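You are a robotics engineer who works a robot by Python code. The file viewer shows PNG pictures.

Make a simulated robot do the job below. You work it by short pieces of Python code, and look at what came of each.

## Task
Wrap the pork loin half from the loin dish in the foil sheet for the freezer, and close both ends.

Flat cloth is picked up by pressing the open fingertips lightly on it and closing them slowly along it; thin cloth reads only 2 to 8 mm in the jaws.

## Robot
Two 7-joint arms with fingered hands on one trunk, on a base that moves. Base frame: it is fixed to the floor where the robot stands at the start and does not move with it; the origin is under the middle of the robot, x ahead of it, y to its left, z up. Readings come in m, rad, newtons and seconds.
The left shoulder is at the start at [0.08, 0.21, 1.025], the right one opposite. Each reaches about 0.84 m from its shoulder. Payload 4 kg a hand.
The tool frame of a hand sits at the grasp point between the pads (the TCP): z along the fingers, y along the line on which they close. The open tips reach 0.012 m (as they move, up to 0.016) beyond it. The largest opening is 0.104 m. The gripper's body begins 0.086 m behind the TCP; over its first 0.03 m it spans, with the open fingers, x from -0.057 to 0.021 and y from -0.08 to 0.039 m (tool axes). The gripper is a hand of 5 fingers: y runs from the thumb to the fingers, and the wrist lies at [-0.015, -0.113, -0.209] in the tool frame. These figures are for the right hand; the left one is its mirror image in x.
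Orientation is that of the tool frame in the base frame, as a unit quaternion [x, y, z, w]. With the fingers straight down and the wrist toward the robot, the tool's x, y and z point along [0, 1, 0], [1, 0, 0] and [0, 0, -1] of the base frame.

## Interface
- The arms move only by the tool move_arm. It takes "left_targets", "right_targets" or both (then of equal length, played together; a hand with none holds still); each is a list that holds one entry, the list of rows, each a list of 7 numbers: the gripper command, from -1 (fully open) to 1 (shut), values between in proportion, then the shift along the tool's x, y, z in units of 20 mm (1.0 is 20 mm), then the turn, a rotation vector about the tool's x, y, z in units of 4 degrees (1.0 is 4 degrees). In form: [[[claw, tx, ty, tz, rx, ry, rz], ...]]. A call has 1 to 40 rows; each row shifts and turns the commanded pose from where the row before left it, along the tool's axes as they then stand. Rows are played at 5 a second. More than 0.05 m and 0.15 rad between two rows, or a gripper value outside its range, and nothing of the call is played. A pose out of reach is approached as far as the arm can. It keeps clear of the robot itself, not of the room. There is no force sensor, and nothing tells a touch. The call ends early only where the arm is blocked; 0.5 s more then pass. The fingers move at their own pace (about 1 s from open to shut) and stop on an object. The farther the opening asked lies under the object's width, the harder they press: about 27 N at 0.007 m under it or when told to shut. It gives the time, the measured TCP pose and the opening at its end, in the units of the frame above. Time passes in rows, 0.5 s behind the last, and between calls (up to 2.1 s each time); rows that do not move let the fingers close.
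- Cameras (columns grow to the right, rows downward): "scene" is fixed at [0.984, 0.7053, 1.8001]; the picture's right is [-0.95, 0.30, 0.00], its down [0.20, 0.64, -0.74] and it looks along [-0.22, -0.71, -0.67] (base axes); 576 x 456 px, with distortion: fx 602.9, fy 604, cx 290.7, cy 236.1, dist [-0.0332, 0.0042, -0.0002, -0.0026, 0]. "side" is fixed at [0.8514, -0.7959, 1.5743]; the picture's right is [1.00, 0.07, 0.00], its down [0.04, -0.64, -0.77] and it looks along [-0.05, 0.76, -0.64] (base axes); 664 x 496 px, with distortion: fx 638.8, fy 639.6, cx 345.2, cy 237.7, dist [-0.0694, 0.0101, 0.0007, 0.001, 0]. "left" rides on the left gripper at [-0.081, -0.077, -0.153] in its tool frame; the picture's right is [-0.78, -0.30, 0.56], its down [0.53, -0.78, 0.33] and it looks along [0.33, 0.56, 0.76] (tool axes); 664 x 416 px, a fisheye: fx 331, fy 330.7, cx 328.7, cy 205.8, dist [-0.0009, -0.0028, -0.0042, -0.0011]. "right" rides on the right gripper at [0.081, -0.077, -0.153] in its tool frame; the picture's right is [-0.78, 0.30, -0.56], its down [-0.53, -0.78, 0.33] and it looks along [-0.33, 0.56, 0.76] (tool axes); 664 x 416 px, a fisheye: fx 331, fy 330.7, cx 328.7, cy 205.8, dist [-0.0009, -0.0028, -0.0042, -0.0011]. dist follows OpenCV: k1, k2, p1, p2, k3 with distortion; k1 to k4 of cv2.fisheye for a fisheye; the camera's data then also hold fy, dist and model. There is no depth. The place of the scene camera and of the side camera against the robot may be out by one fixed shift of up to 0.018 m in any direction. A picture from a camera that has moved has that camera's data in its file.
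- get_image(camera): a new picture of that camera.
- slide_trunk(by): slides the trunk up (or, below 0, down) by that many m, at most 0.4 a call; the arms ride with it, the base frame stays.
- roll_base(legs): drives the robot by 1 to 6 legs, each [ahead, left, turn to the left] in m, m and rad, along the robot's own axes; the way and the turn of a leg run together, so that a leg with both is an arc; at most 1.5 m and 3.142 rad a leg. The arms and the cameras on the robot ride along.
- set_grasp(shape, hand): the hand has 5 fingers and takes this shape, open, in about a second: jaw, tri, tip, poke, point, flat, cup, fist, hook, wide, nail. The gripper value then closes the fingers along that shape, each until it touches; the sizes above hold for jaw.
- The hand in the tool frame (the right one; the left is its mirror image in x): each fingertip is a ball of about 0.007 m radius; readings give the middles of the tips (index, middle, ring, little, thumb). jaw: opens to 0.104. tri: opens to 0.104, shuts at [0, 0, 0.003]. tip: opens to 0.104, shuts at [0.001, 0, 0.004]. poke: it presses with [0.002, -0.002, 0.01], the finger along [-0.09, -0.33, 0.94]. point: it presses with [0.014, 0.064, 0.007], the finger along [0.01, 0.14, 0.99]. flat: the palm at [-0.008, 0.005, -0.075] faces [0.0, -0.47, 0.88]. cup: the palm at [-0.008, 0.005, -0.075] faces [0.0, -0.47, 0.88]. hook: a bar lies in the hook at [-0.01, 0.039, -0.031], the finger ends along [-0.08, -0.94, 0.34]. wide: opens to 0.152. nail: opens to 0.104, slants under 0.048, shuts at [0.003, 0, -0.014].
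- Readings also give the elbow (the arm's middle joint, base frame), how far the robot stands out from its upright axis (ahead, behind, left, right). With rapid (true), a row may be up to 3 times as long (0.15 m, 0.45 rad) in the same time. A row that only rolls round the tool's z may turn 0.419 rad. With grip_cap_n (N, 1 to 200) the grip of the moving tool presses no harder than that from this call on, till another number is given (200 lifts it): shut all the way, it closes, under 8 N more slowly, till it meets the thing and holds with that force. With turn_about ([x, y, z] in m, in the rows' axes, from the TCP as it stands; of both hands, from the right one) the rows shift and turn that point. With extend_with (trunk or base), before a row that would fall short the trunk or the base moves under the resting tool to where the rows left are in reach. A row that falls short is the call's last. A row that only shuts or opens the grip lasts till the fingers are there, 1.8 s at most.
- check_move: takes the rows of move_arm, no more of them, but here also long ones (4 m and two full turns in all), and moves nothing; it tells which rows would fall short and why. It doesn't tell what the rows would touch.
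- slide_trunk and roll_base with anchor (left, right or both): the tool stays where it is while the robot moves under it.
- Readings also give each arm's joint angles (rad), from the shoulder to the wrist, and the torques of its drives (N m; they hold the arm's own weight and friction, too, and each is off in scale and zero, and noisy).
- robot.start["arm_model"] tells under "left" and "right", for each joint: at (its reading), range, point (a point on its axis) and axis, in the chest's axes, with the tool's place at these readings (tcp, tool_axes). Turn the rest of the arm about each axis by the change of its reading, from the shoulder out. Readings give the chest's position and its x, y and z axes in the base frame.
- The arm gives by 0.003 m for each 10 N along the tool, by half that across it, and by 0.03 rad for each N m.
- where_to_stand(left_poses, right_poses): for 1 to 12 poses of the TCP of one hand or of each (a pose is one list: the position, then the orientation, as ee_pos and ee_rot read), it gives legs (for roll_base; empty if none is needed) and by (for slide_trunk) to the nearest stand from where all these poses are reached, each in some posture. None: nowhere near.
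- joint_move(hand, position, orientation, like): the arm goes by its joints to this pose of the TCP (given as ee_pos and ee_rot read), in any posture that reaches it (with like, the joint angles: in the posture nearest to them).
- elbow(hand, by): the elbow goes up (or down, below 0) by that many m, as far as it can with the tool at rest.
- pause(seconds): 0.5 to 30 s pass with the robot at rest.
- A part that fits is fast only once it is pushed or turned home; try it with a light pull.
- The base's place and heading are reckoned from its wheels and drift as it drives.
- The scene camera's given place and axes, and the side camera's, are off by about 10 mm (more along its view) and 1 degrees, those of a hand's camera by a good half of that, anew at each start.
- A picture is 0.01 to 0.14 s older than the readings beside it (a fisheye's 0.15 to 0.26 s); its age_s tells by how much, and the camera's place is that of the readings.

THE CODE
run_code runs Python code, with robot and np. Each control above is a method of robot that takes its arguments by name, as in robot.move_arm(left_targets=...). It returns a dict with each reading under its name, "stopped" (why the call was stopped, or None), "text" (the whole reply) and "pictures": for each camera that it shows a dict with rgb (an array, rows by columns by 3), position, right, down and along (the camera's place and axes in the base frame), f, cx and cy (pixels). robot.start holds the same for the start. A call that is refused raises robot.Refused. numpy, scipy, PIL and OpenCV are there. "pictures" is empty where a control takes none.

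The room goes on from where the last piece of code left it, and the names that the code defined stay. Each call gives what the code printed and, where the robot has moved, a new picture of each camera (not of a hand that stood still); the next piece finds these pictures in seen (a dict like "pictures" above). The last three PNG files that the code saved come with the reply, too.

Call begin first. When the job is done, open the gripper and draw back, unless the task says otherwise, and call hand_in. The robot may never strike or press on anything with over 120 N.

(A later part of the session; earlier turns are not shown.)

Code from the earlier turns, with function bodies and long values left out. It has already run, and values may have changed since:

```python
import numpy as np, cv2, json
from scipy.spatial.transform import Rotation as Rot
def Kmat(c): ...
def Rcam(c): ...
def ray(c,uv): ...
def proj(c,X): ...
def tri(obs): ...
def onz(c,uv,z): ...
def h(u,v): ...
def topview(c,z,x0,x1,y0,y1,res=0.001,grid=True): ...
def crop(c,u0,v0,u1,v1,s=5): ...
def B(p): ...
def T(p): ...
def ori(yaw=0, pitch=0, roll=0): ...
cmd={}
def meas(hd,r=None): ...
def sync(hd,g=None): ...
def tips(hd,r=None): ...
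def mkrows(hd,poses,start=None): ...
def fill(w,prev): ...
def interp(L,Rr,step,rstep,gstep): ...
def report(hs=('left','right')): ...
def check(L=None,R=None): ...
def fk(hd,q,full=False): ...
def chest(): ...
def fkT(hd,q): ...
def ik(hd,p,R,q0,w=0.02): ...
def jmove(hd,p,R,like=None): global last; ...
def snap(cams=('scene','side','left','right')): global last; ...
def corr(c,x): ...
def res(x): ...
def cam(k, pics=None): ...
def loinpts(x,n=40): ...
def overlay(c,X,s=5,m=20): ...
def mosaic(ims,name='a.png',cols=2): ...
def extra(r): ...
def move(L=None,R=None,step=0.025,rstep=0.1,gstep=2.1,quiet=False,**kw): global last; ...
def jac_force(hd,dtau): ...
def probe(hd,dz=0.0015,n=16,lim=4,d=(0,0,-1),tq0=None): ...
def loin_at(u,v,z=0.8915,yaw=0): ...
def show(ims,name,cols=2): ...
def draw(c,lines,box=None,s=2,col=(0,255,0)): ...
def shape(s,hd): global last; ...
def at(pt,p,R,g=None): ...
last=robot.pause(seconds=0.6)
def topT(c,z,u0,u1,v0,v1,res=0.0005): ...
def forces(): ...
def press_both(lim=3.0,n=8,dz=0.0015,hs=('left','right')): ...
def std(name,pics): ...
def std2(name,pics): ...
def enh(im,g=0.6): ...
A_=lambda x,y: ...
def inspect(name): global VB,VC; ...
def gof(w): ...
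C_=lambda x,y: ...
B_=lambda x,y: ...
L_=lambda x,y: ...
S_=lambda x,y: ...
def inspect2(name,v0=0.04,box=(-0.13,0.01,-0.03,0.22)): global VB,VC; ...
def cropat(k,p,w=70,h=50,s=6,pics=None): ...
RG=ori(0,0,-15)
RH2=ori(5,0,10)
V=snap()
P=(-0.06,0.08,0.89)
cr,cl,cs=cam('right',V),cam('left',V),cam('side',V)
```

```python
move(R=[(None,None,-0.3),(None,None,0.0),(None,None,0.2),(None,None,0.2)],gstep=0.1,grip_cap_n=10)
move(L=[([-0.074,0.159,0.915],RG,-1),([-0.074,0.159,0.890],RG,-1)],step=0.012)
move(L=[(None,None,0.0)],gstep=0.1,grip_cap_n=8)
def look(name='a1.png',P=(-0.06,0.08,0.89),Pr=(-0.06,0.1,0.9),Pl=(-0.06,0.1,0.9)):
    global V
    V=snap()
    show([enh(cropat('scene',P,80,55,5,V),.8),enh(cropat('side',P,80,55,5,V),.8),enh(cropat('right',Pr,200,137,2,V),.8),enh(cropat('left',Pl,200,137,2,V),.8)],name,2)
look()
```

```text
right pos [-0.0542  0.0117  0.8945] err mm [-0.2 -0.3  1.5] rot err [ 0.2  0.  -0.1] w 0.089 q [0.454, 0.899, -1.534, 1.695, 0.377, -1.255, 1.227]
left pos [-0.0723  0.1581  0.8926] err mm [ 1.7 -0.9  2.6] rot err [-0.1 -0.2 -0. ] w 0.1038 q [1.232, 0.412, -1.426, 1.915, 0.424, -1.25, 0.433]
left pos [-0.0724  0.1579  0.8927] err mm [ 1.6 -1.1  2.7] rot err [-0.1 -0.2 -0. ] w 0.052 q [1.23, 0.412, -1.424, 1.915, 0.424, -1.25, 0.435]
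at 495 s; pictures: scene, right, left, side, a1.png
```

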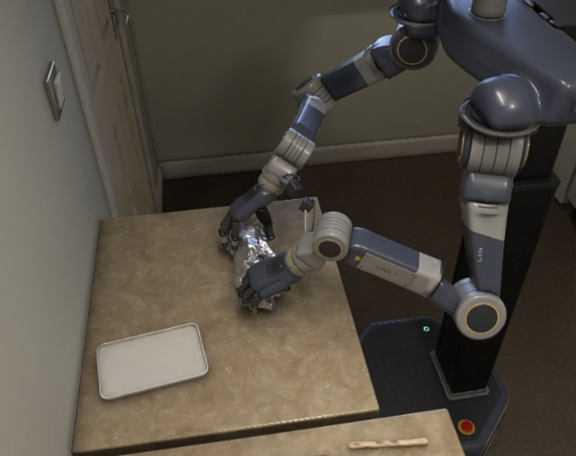

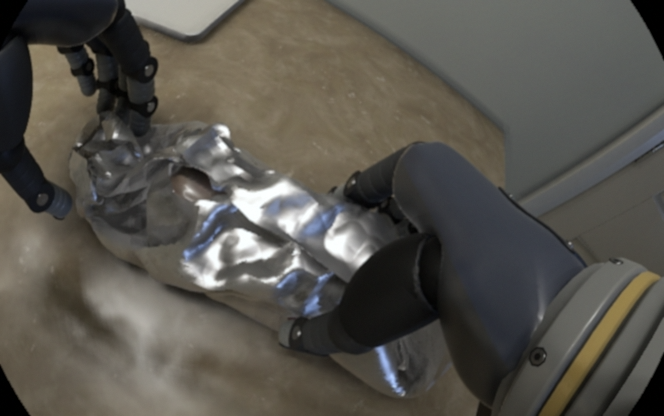

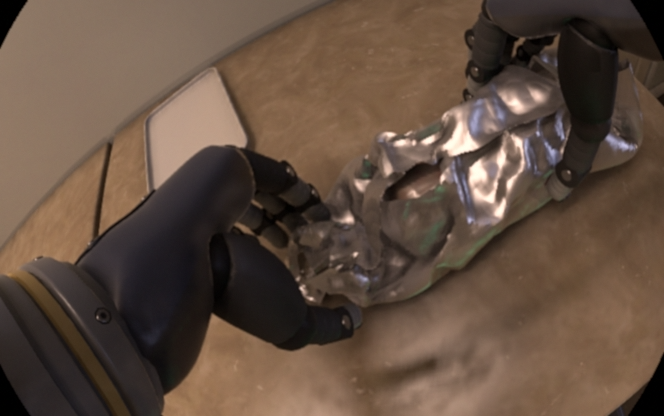

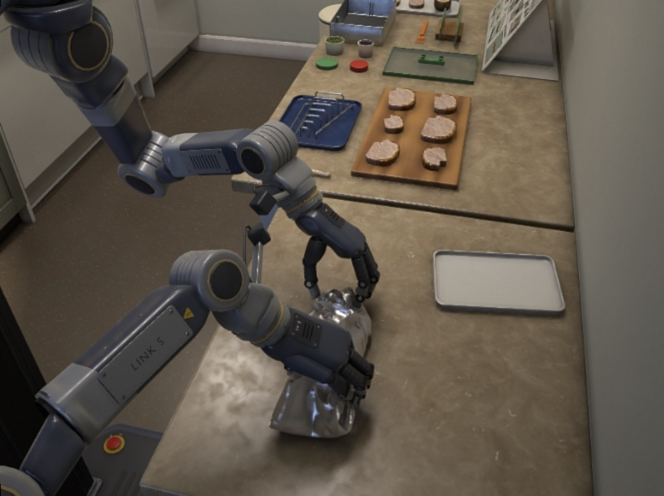

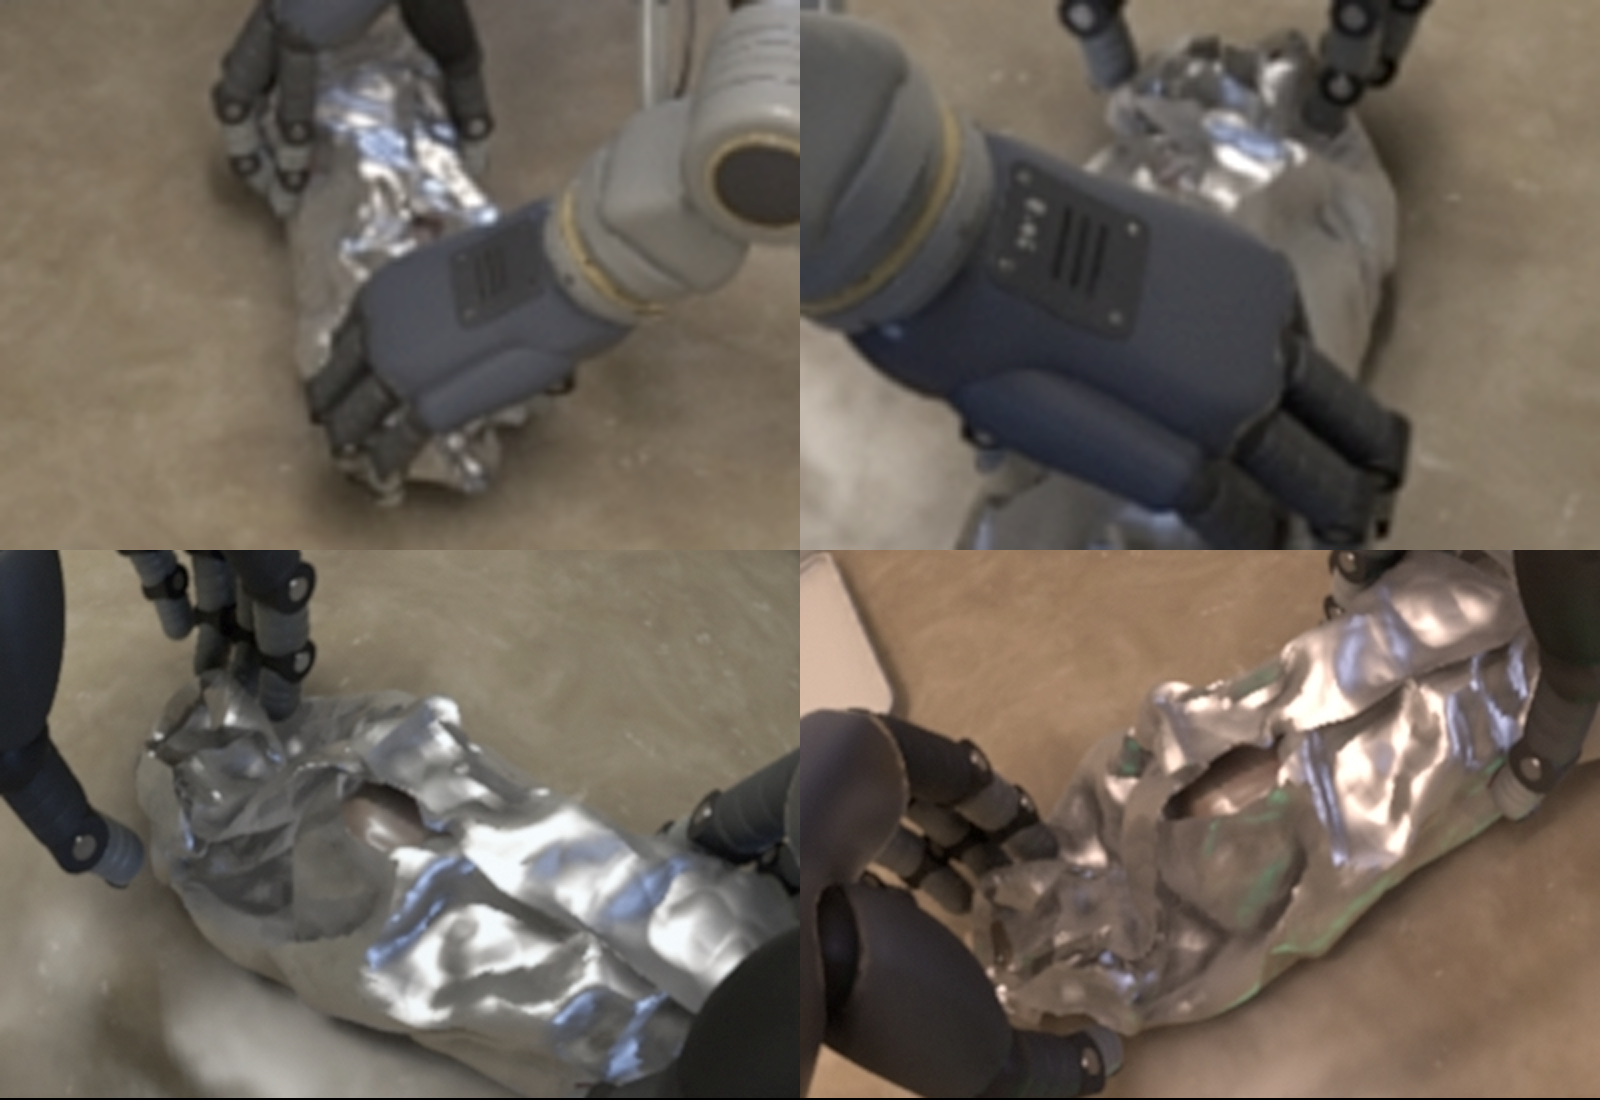

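```python
print(tips('right'), last['right_opening'] if 'right_opening' in last else [k for k in last if 'right' in k])
move(L=[([-0.072,0.156,0.889],RG,0.0),(None,None,0.7)],gstep=0.1)
print(tips('left')); print(tips('right'))
look()
```

```text
[[-0.0129  0.022   0.8884]
 [-0.0061  0.0062  0.8876]
 [-0.0055 -0.0123  0.8894]
 [-0.0019 -0.0278  0.9001]
 [-0.0952  0.0092  0.8891]] ['right_ee_pos', 'right_ee_rot', 'right_gripper_width', 'right_shape', 'right_fingertips', 'right_joint angles', 'right_joint torques', 'right_elbow']
left pos [-0.0708  0.1545  0.8907] err mm [ 1.2 -1.5  1.7] rot err [-0.1 -0.2 -0. ] w 0.02 q [1.211, 0.414, -1.419, 1.908, 0.417, -1.244, 0.445]
[[-0.0569  0.1476  0.8891]
 [-0.0521  0.1647  0.8846]
 [-0.056   0.1809  0.8841]
 [-0.0536  0.199   0.8913]
 [-0.0778  0.1535  0.8913]]
[[-0.0129  0.022   0.8885]
 [-0.0061  0.0062  0.8877]
 [-0.0055 -0.0123  0.8895]
 [-0.0019 -0.0278  0.9002]
 [-0.0952  0.0092  0.8892]]
at 499 s; pictures: scene, left, side, a1.png
```

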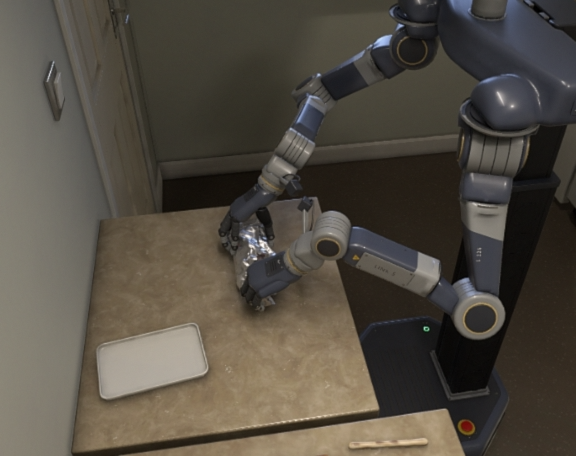

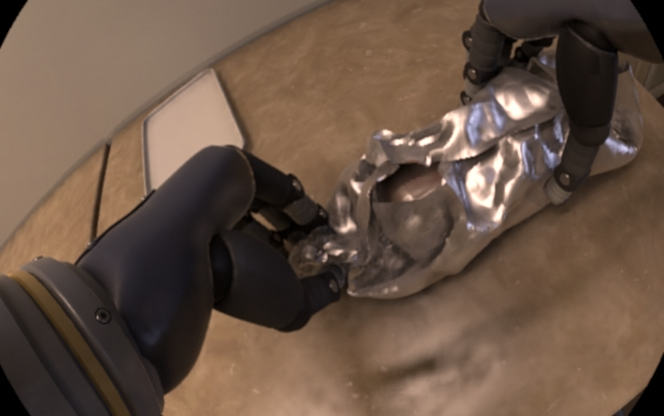

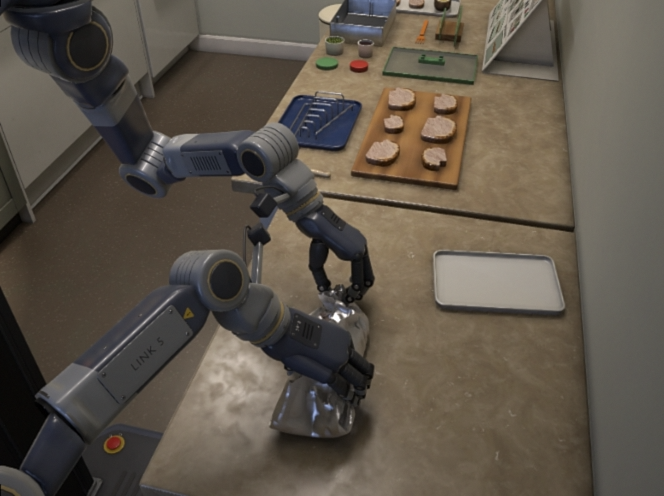

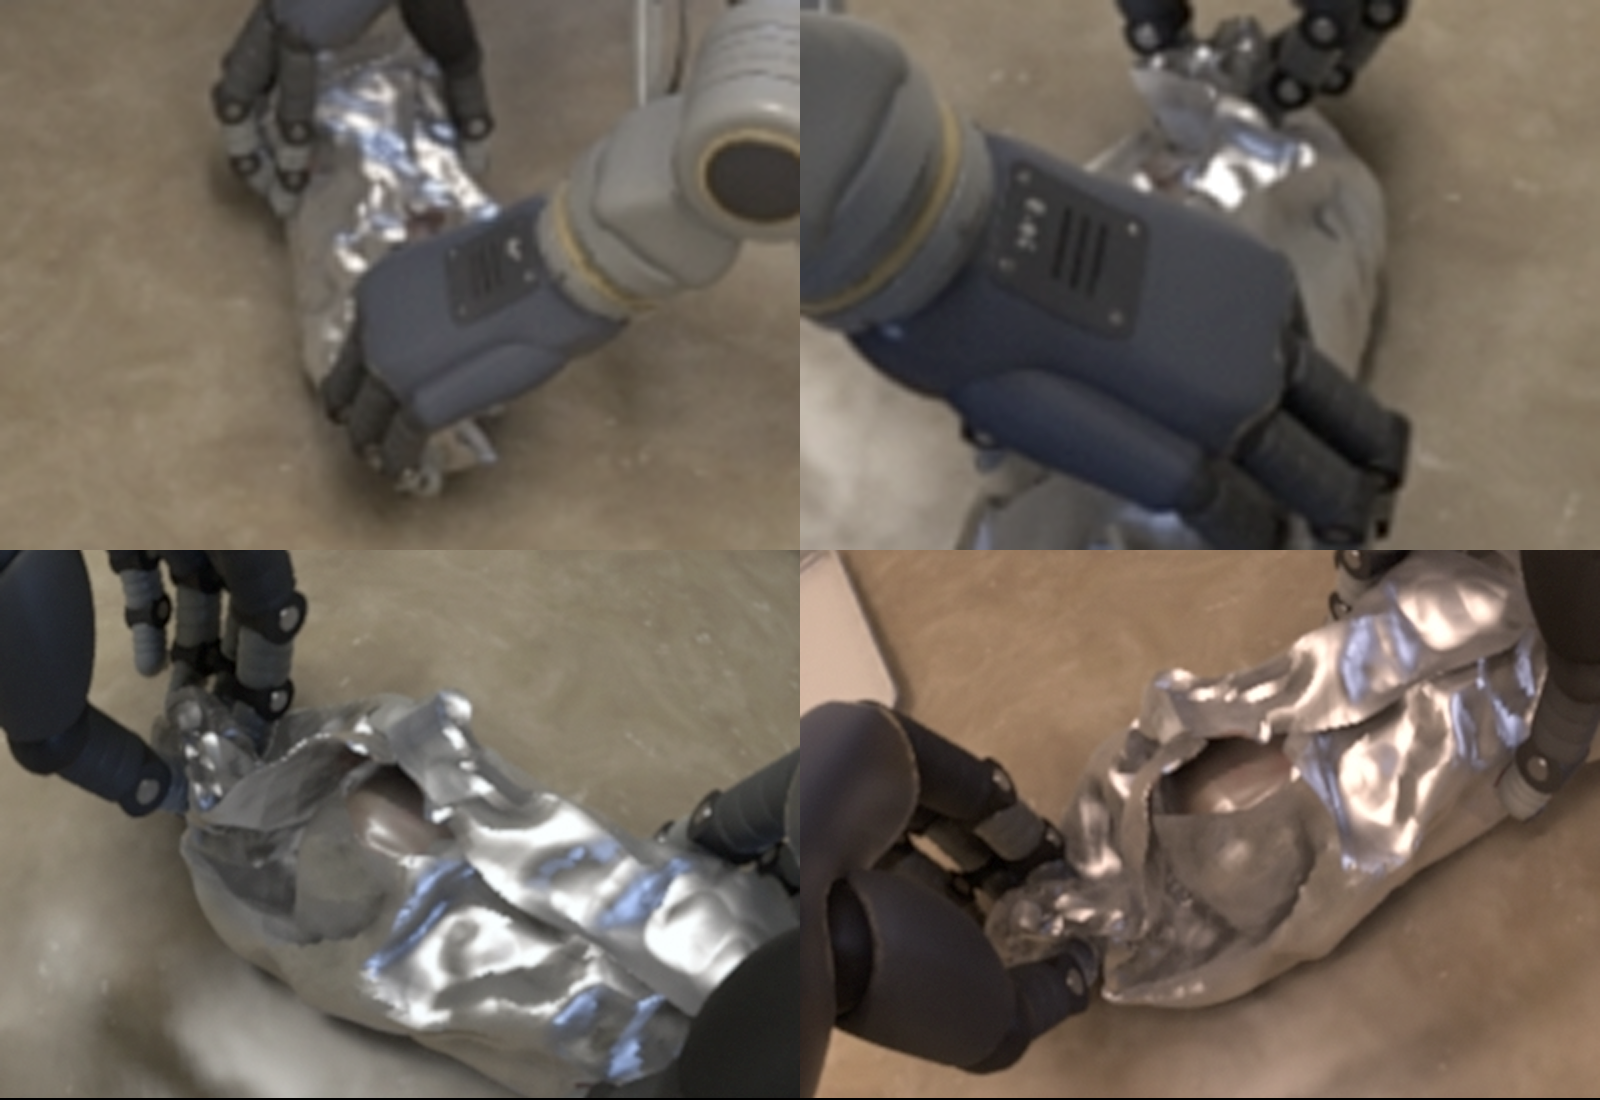

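```python
move(L=[(None,None,1.0),(None,None,1.0)],gstep=0.1,grip_cap_n=10)
robot.pause(seconds=0.5)
move(L=[(cmd['left'][0]+[0,0.003,0],None)],quiet=True)
tqL=np.array(last['left_joint torques']); tqR=np.array(last['right_joint torques'])
for i in range(5):
    move(L=[(cmd['left'][0]+[0,0.006,0],None)],step=0.003,quiet=True)
    F=jac_force('left',np.array(last['left_joint torques'])-tqL); F2=jac_force('right',np.array(last['right_joint torques'])-tqR)
    print(meas('left')[0],np.round(F,1),np.round(F2,1),last['left_gripper_width'])
    if F[1]<-4: break
look()
```

```text
left pos [-0.0708  0.1545  0.8908] err mm [ 1.2 -1.5  1.8] rot err [-0.1 -0.2 -0. ] w 0.008 q [1.211, 0.414, -1.419, 1.908, 0.417, -1.244, 0.445]
[-0.0711  0.1644  0.8927] [0.  0.3 0.9] [ 0.4  0.4 -0.5] 0.0057
[-0.0719  0.1709  0.8907] [ 0.  -0.5  0.3] [ 0.1  0.1 -0.3] 0.0057
[-0.0712  0.1761  0.892 ] [ 0.7 -0.2  0.1] [0.2 0.4 0. ] 0.0056
[-0.07    0.1823  0.8927] [ 0.  -1.   0.9] [ 0.1  0.7 -0.2] 0.0056
[-0.0722  0.1888  0.8907] [ 0.3 -1.2  0.4] [-0.1  0.7  0.5] 0.0056
at 507 s; pictures: scene, left, side, a1.png
```

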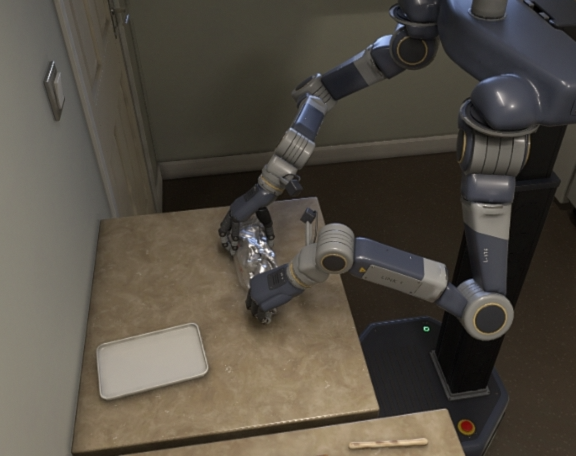

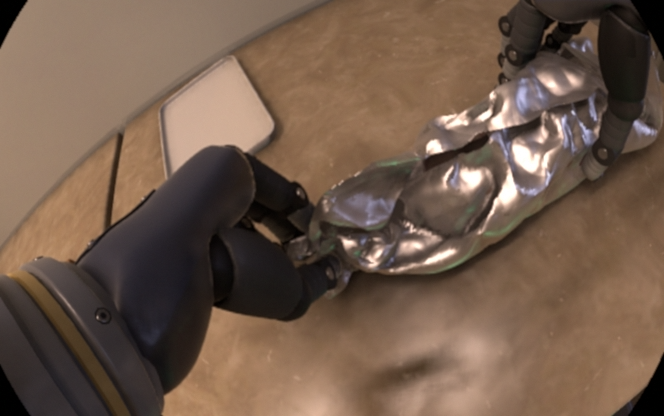

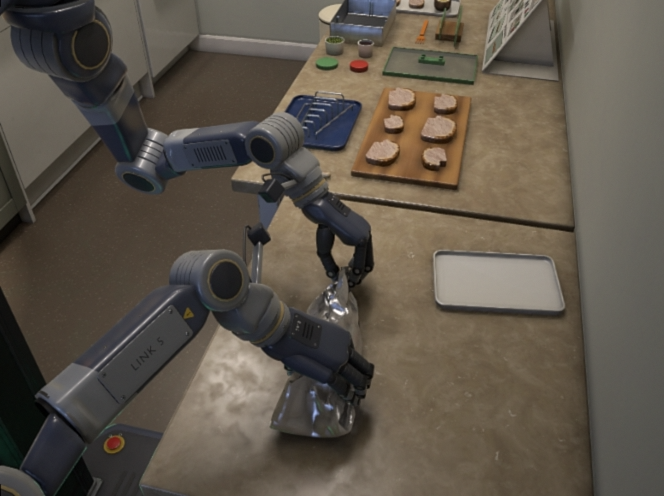

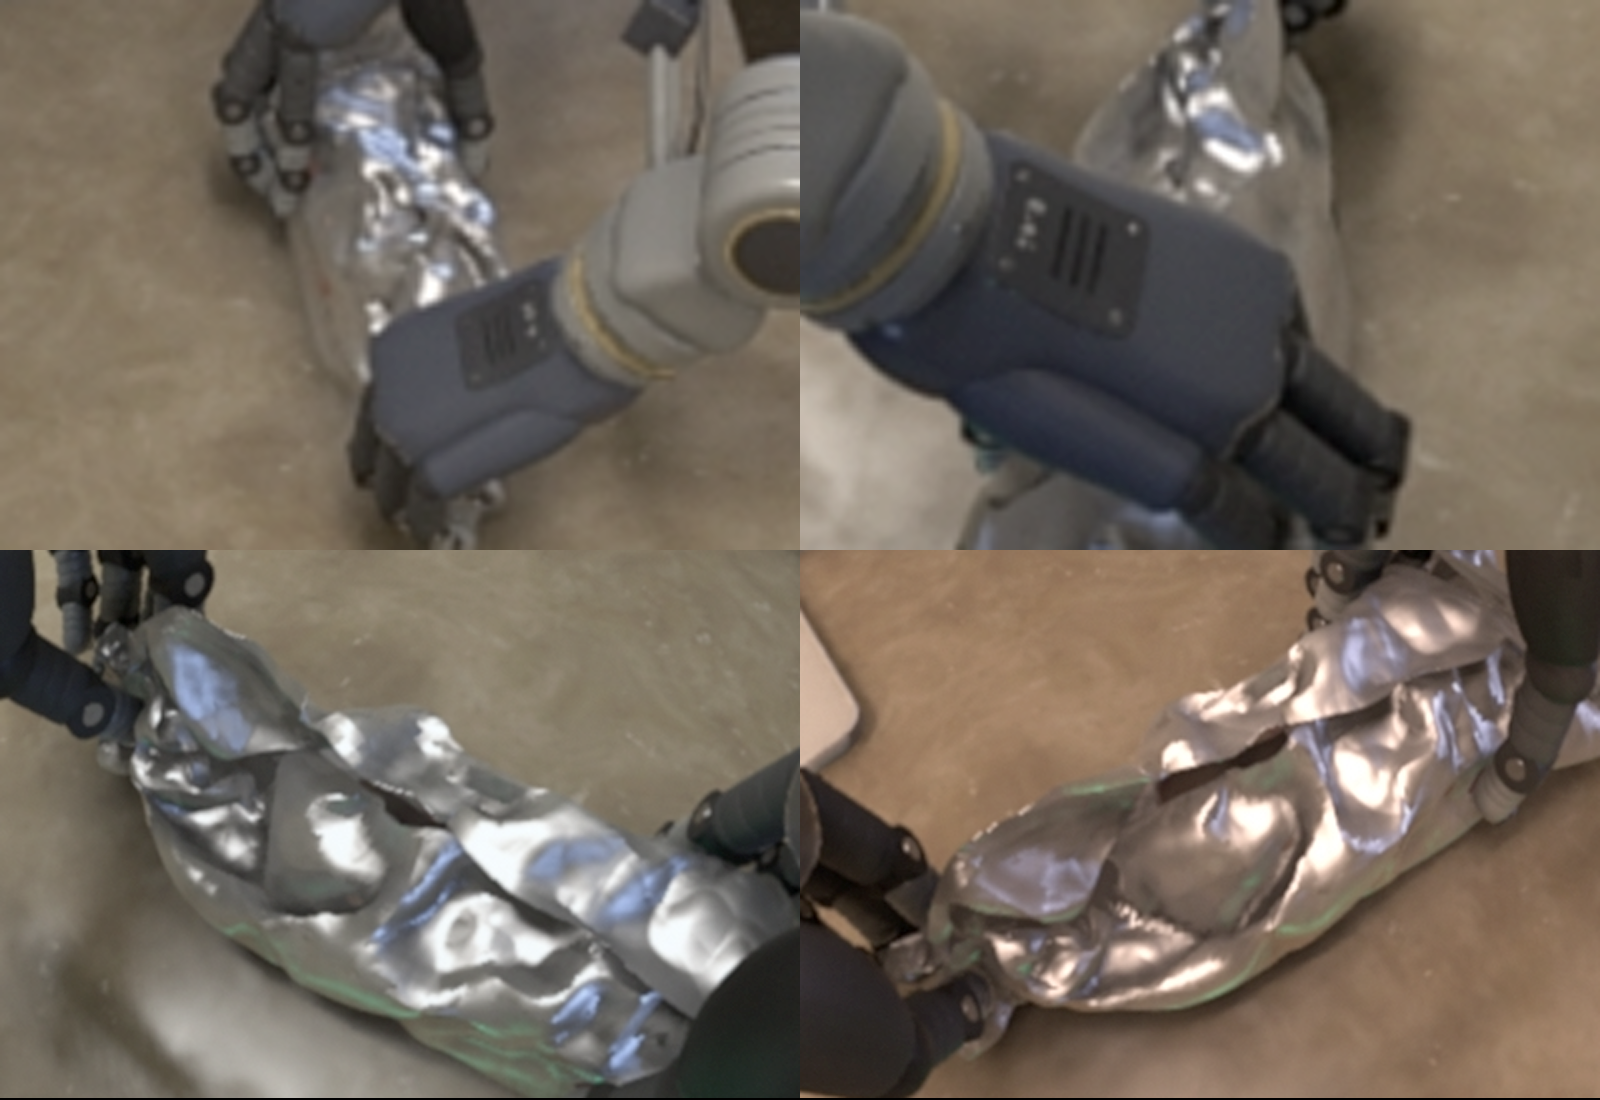

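```python
for i in range(6):
    move(L=[(cmd['left'][0]+[0,0.004,-0.0015],None)],step=0.003,quiet=True)
    F=jac_force('left',np.array(last['left_joint torques'])-tqL); F2=jac_force('right',np.array(last['right_joint torques'])-tqR)
    print(meas('left')[0],np.round(F,1),np.round(F2,1),last['left_gripper_width'],tips('left')[:,2].min())
    if F[1]<-3.2: break
look()
```

```text
[-0.0711  0.1918  0.8909] [ 0.7 -1.5  0.1] [ 0.3  1.2 -0.2] 0.0056 0.8840775788430518
[-0.0708  0.196   0.8885] [ 0.8 -1.6  0.7] [0.4 1.3 0.1] 0.0056 0.8816775788430518
[-0.0717  0.1994  0.8872] [ 0.6 -2.   0.1] [ 1.1  2.2 -0.5] 0.0056 0.8803775788430518
[-0.0702  0.2044  0.8857] [ 1.4 -2.5  0. ] [0.4 1.9 0.3] 0.0056 0.8788775788430518
[-0.0709  0.208   0.8838] [ 1.  -2.6  0.4] [-0.4  1.4 -0.1] 0.0056 0.8769775788430518
[-0.0707  0.2119  0.8823] [ 0.8 -3.5  0.4] [ 0.8  2.6 -1.1] 0.0056 0.8754775788430518
at 512 s; pictures: scene, right, left, side, a1.png
```

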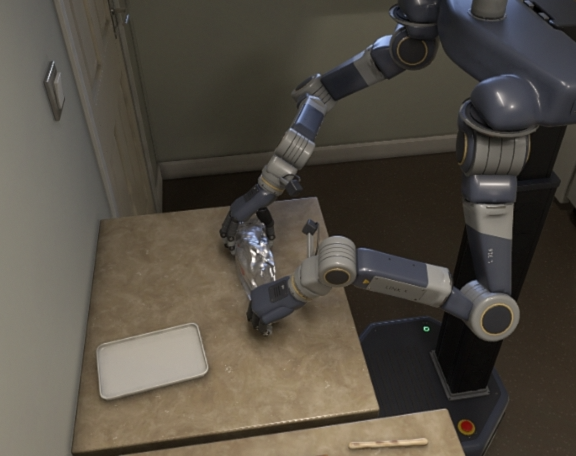

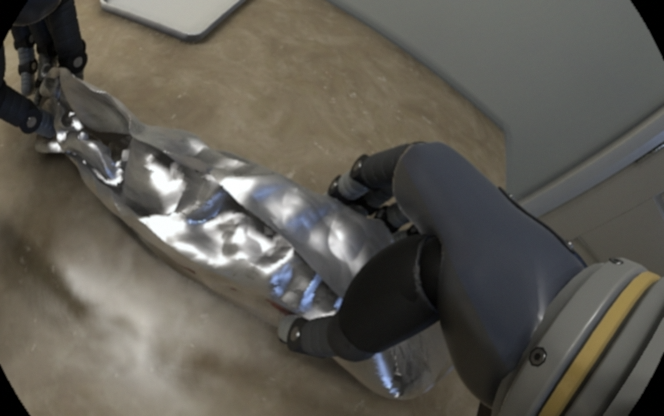

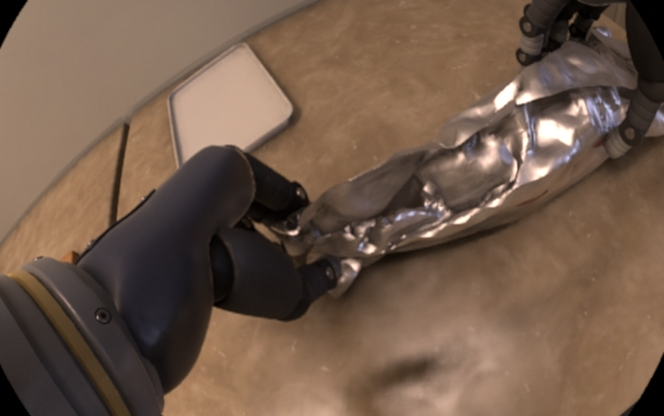

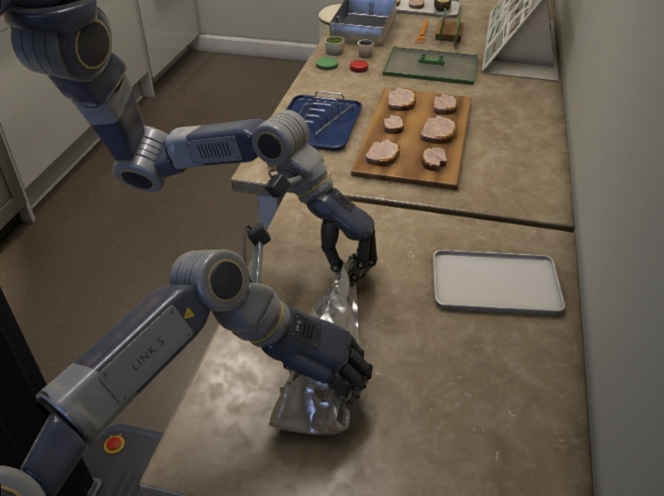

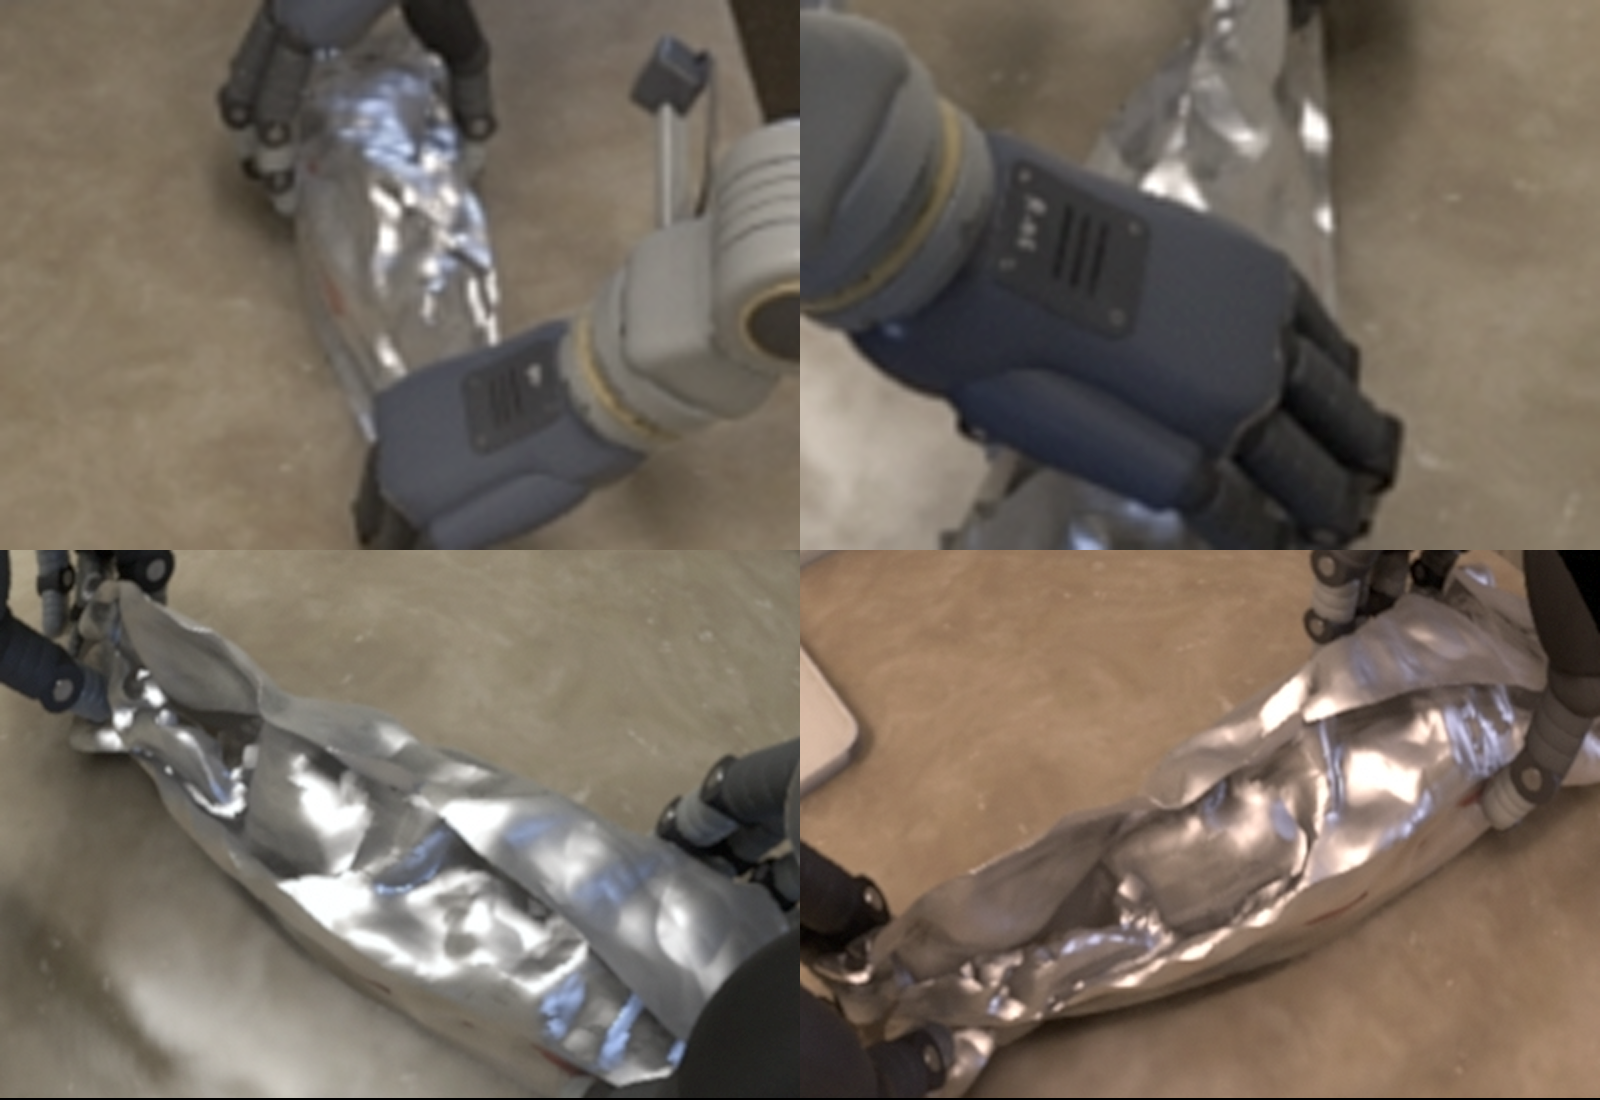

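```python
def tw(th,R=RG): return Rot.from_euler('y',-th,degrees=True).as_matrix()@R
p=[-0.072,0.208,0.893]
check(L=[(p,tw(20),1),(p,tw(40),1),(p,tw(50),1)])
check(L=[(p,tw(-20),1),(p,tw(-40),1),(p,tw(-55),1)])
print(T(np.array(last['left_elbow'])),last['left_joint angles'])
print([ (j['range']) for j in robot.start['arm_model']['left']['joints']] if 'joints' in robot.start['arm_model']['left'] else robot.start['arm_model']['left'].keys())
```

```text
every row is in reach
left fingertips at the last pose, as now bent (base frame): [[0.806, -0.068, 0.902], [0.81, -0.051, 0.899], [0.812, -0.034, 0.896], [0.81, -0.016, 0.902], [0.797, -0.06, 0.894]]
every row is in reach
left fingertips at the last pose, as now bent (base frame): [[0.802, -0.067, 0.886], [0.801, -0.049, 0.885], [0.801, -0.033, 0.887], [0.81, -0.016, 0.889], [0.798, -0.06, 0.897]]
[-0.4599  0.3377  0.9669] [1.386, 0.442, -1.417, 1.861, 0.569, -1.21, 0.257]
dict_keys(['at', 'range', 'point', 'axis', 'slides', 'tcp', 'tool_axes'])
at 512 s; pictures: scene, side
```

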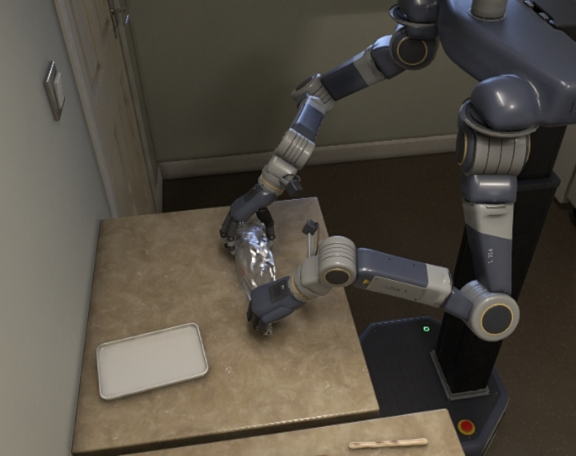

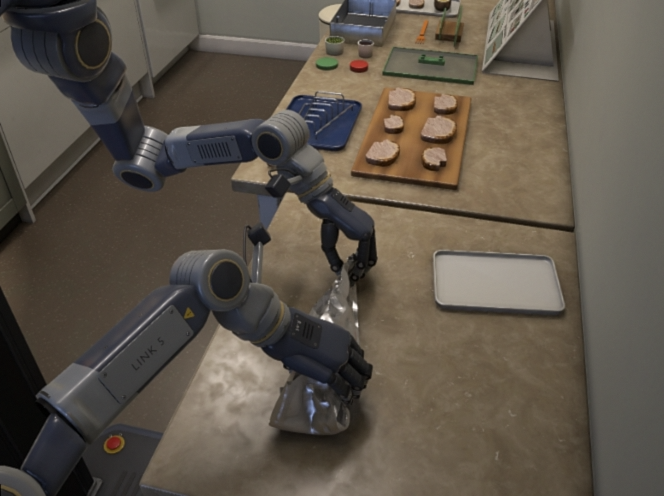

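```python
for th,z,v in ((0,0.892,0.210),(12,0.894,0.210),(24,0.895,0.209),(36,0.896,0.208)):
    move(L=[([-0.072,v,z],tw(th),1)],step=0.004,rstep=0.06,quiet=True)
    F2=jac_force('right',np.array(last['right_joint torques'])-tqR)
    print(th,meas('left')[0],np.round(F2,1),last['left_gripper_width'],'elbow',T(np.array(last['left_elbow'])))
look(Pr=(-0.06,0.12,0.9),Pl=(-0.06,0.14,0.9),P=(-0.06,0.12,0.89))
```

```text
0 [-0.0717  0.2079  0.8929] [ 0.2  0.4 -1.1] 0.0051 elbow [-0.4543  0.3407  0.9691]
12 [-0.0705  0.208   0.896 ] [-0.6 -0.5 -0.7] 0.0045 elbow [-0.5075  0.2942  0.9546]
24 [-0.0713  0.2086  0.8966] [ 0.2 -0.  -1.1] 0.0046 elbow [-0.5366  0.3854  1.0113]
36 [-0.07    0.207   0.8989] [ 0.2  0.3 -0.6] 0.0046 elbow [-0.5402  0.4134  1.0384]
at 518 s; pictures: scene, left, side, a1.png
```

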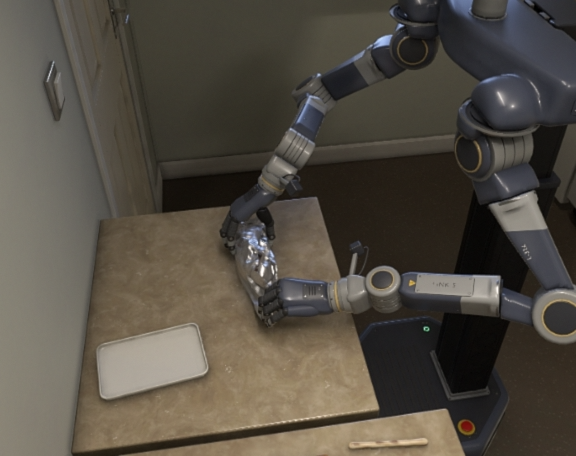

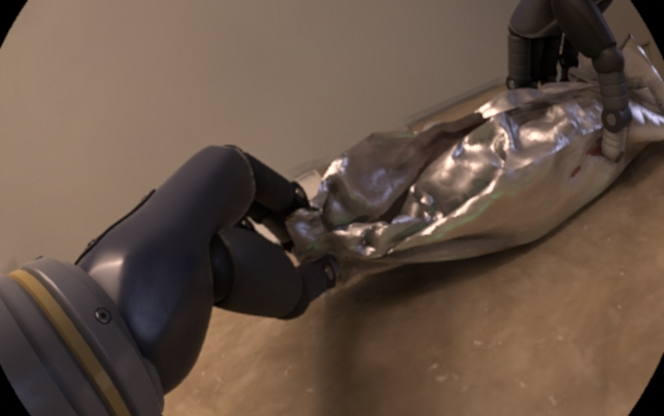

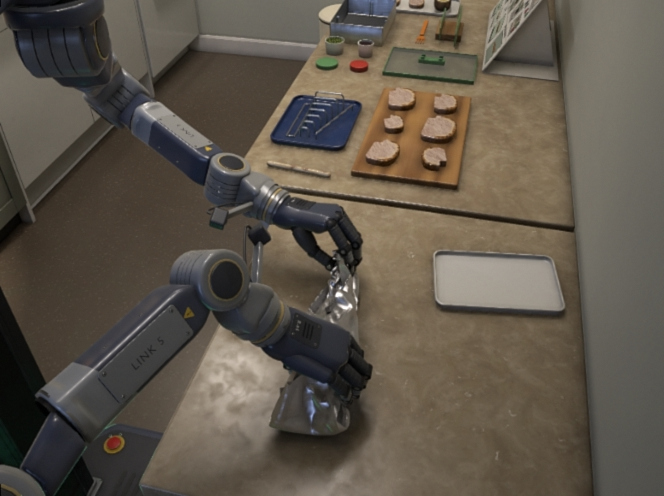

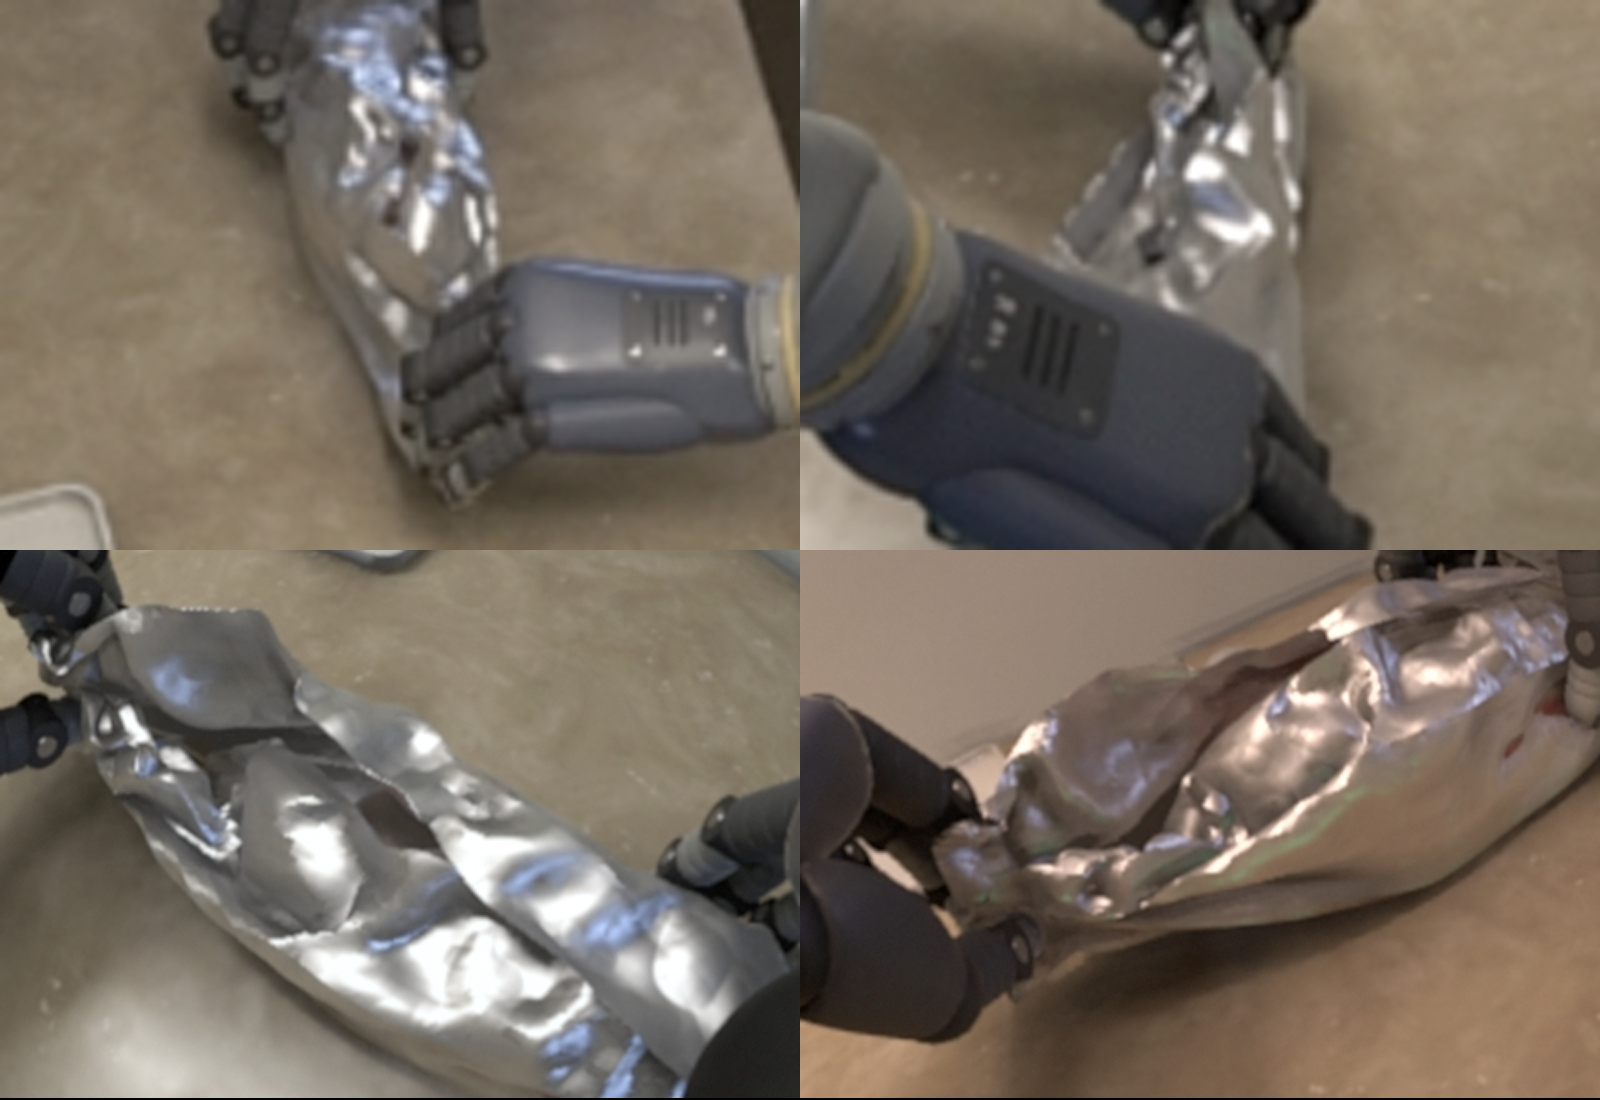

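```python
for th,z,v in ((24,0.889,0.210),(12,0.883,0.212),(5,0.879,0.213),(5,0.877,0.215)):
    move(L=[([-0.072,v,z],tw(th),1)],step=0.004,rstep=0.06,quiet=True)
    F2=jac_force('right',np.array(last['right_joint torques'])-tqR)
    print(th,meas('left')[0],np.round(F2,1),last['left_gripper_width'],'elbow',T(np.array(last['left_elbow'])),tips('left')[:,2].min())
look(Pr=(-0.06,0.12,0.9),Pl=(-0.06,0.14,0.9),P=(-0.06,0.12,0.89))
```

```text
24 [-0.0708  0.2103  0.8911] [-0.   0.4 -0.8] 0.0046 elbow [-0.4647  0.4819  1.11  ] 0.8867652237357487
12 [-0.0711  0.2104  0.8854] [ 0.7  1.7 -1.1] 0.0046 elbow [-0.3952  0.4928  1.1788] 0.8794597703482471
5 [-0.0717  0.2124  0.8805] [ 0.   1.8 -0.3] 0.0046 elbow [-0.3588  0.4891  1.2231] 0.8739197207211438
5 [-0.0707  0.2135  0.8792] [ 0.9  3.3 -1.1] 0.0046 elbow [-0.3566  0.4901  1.2241] 0.8726403691700717
at 522 s; pictures: scene, left, side, a1.png
```

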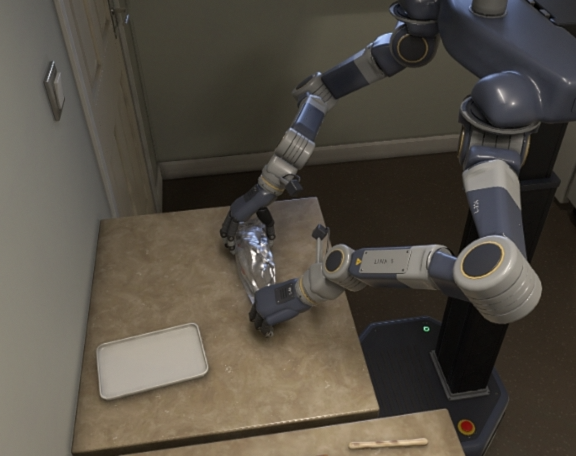

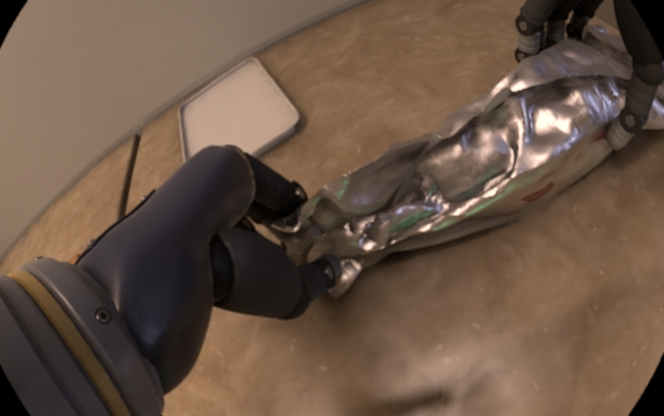

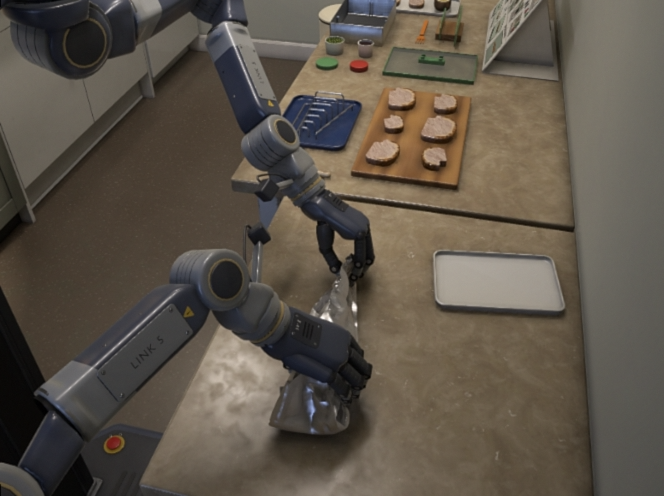

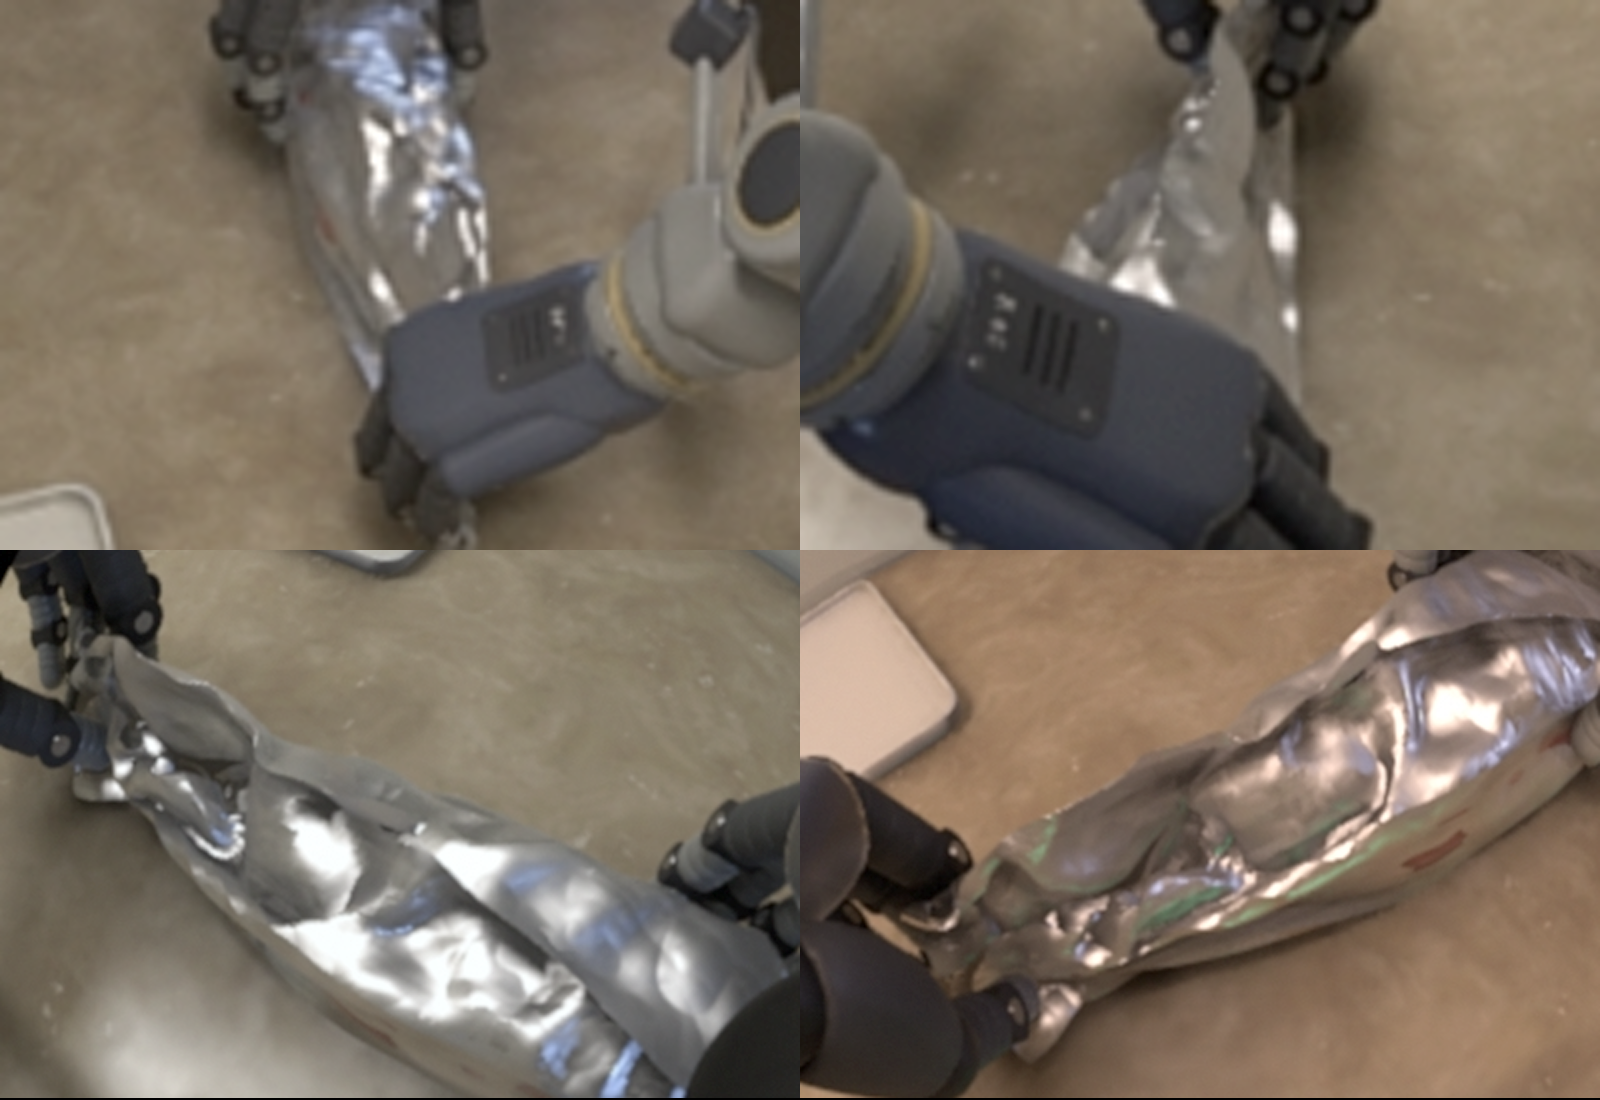

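```python
move(L=[(None,None,-0.2)],gstep=0.2,quiet=True)
move(L=[([-0.072,0.222,0.90],None,-0.4),([-0.072,0.225,0.94],tw(0),-0.6)],step=0.015)
look(Pr=(-0.06,0.12,0.9),Pl=(-0.06,0.14,0.9),P=(-0.06,0.12,0.89))
```

```text
left pos [-0.0712  0.2253  0.9418] err mm [0.8 0.3 1.8] rot err [ 0.  -0.3 -0.1] w 0.0815 q [1.223, 1.552, -2.0, 1.936, 0.894, -0.586, 1.168]
at 527 s; pictures: scene, left, side, a1.png
```

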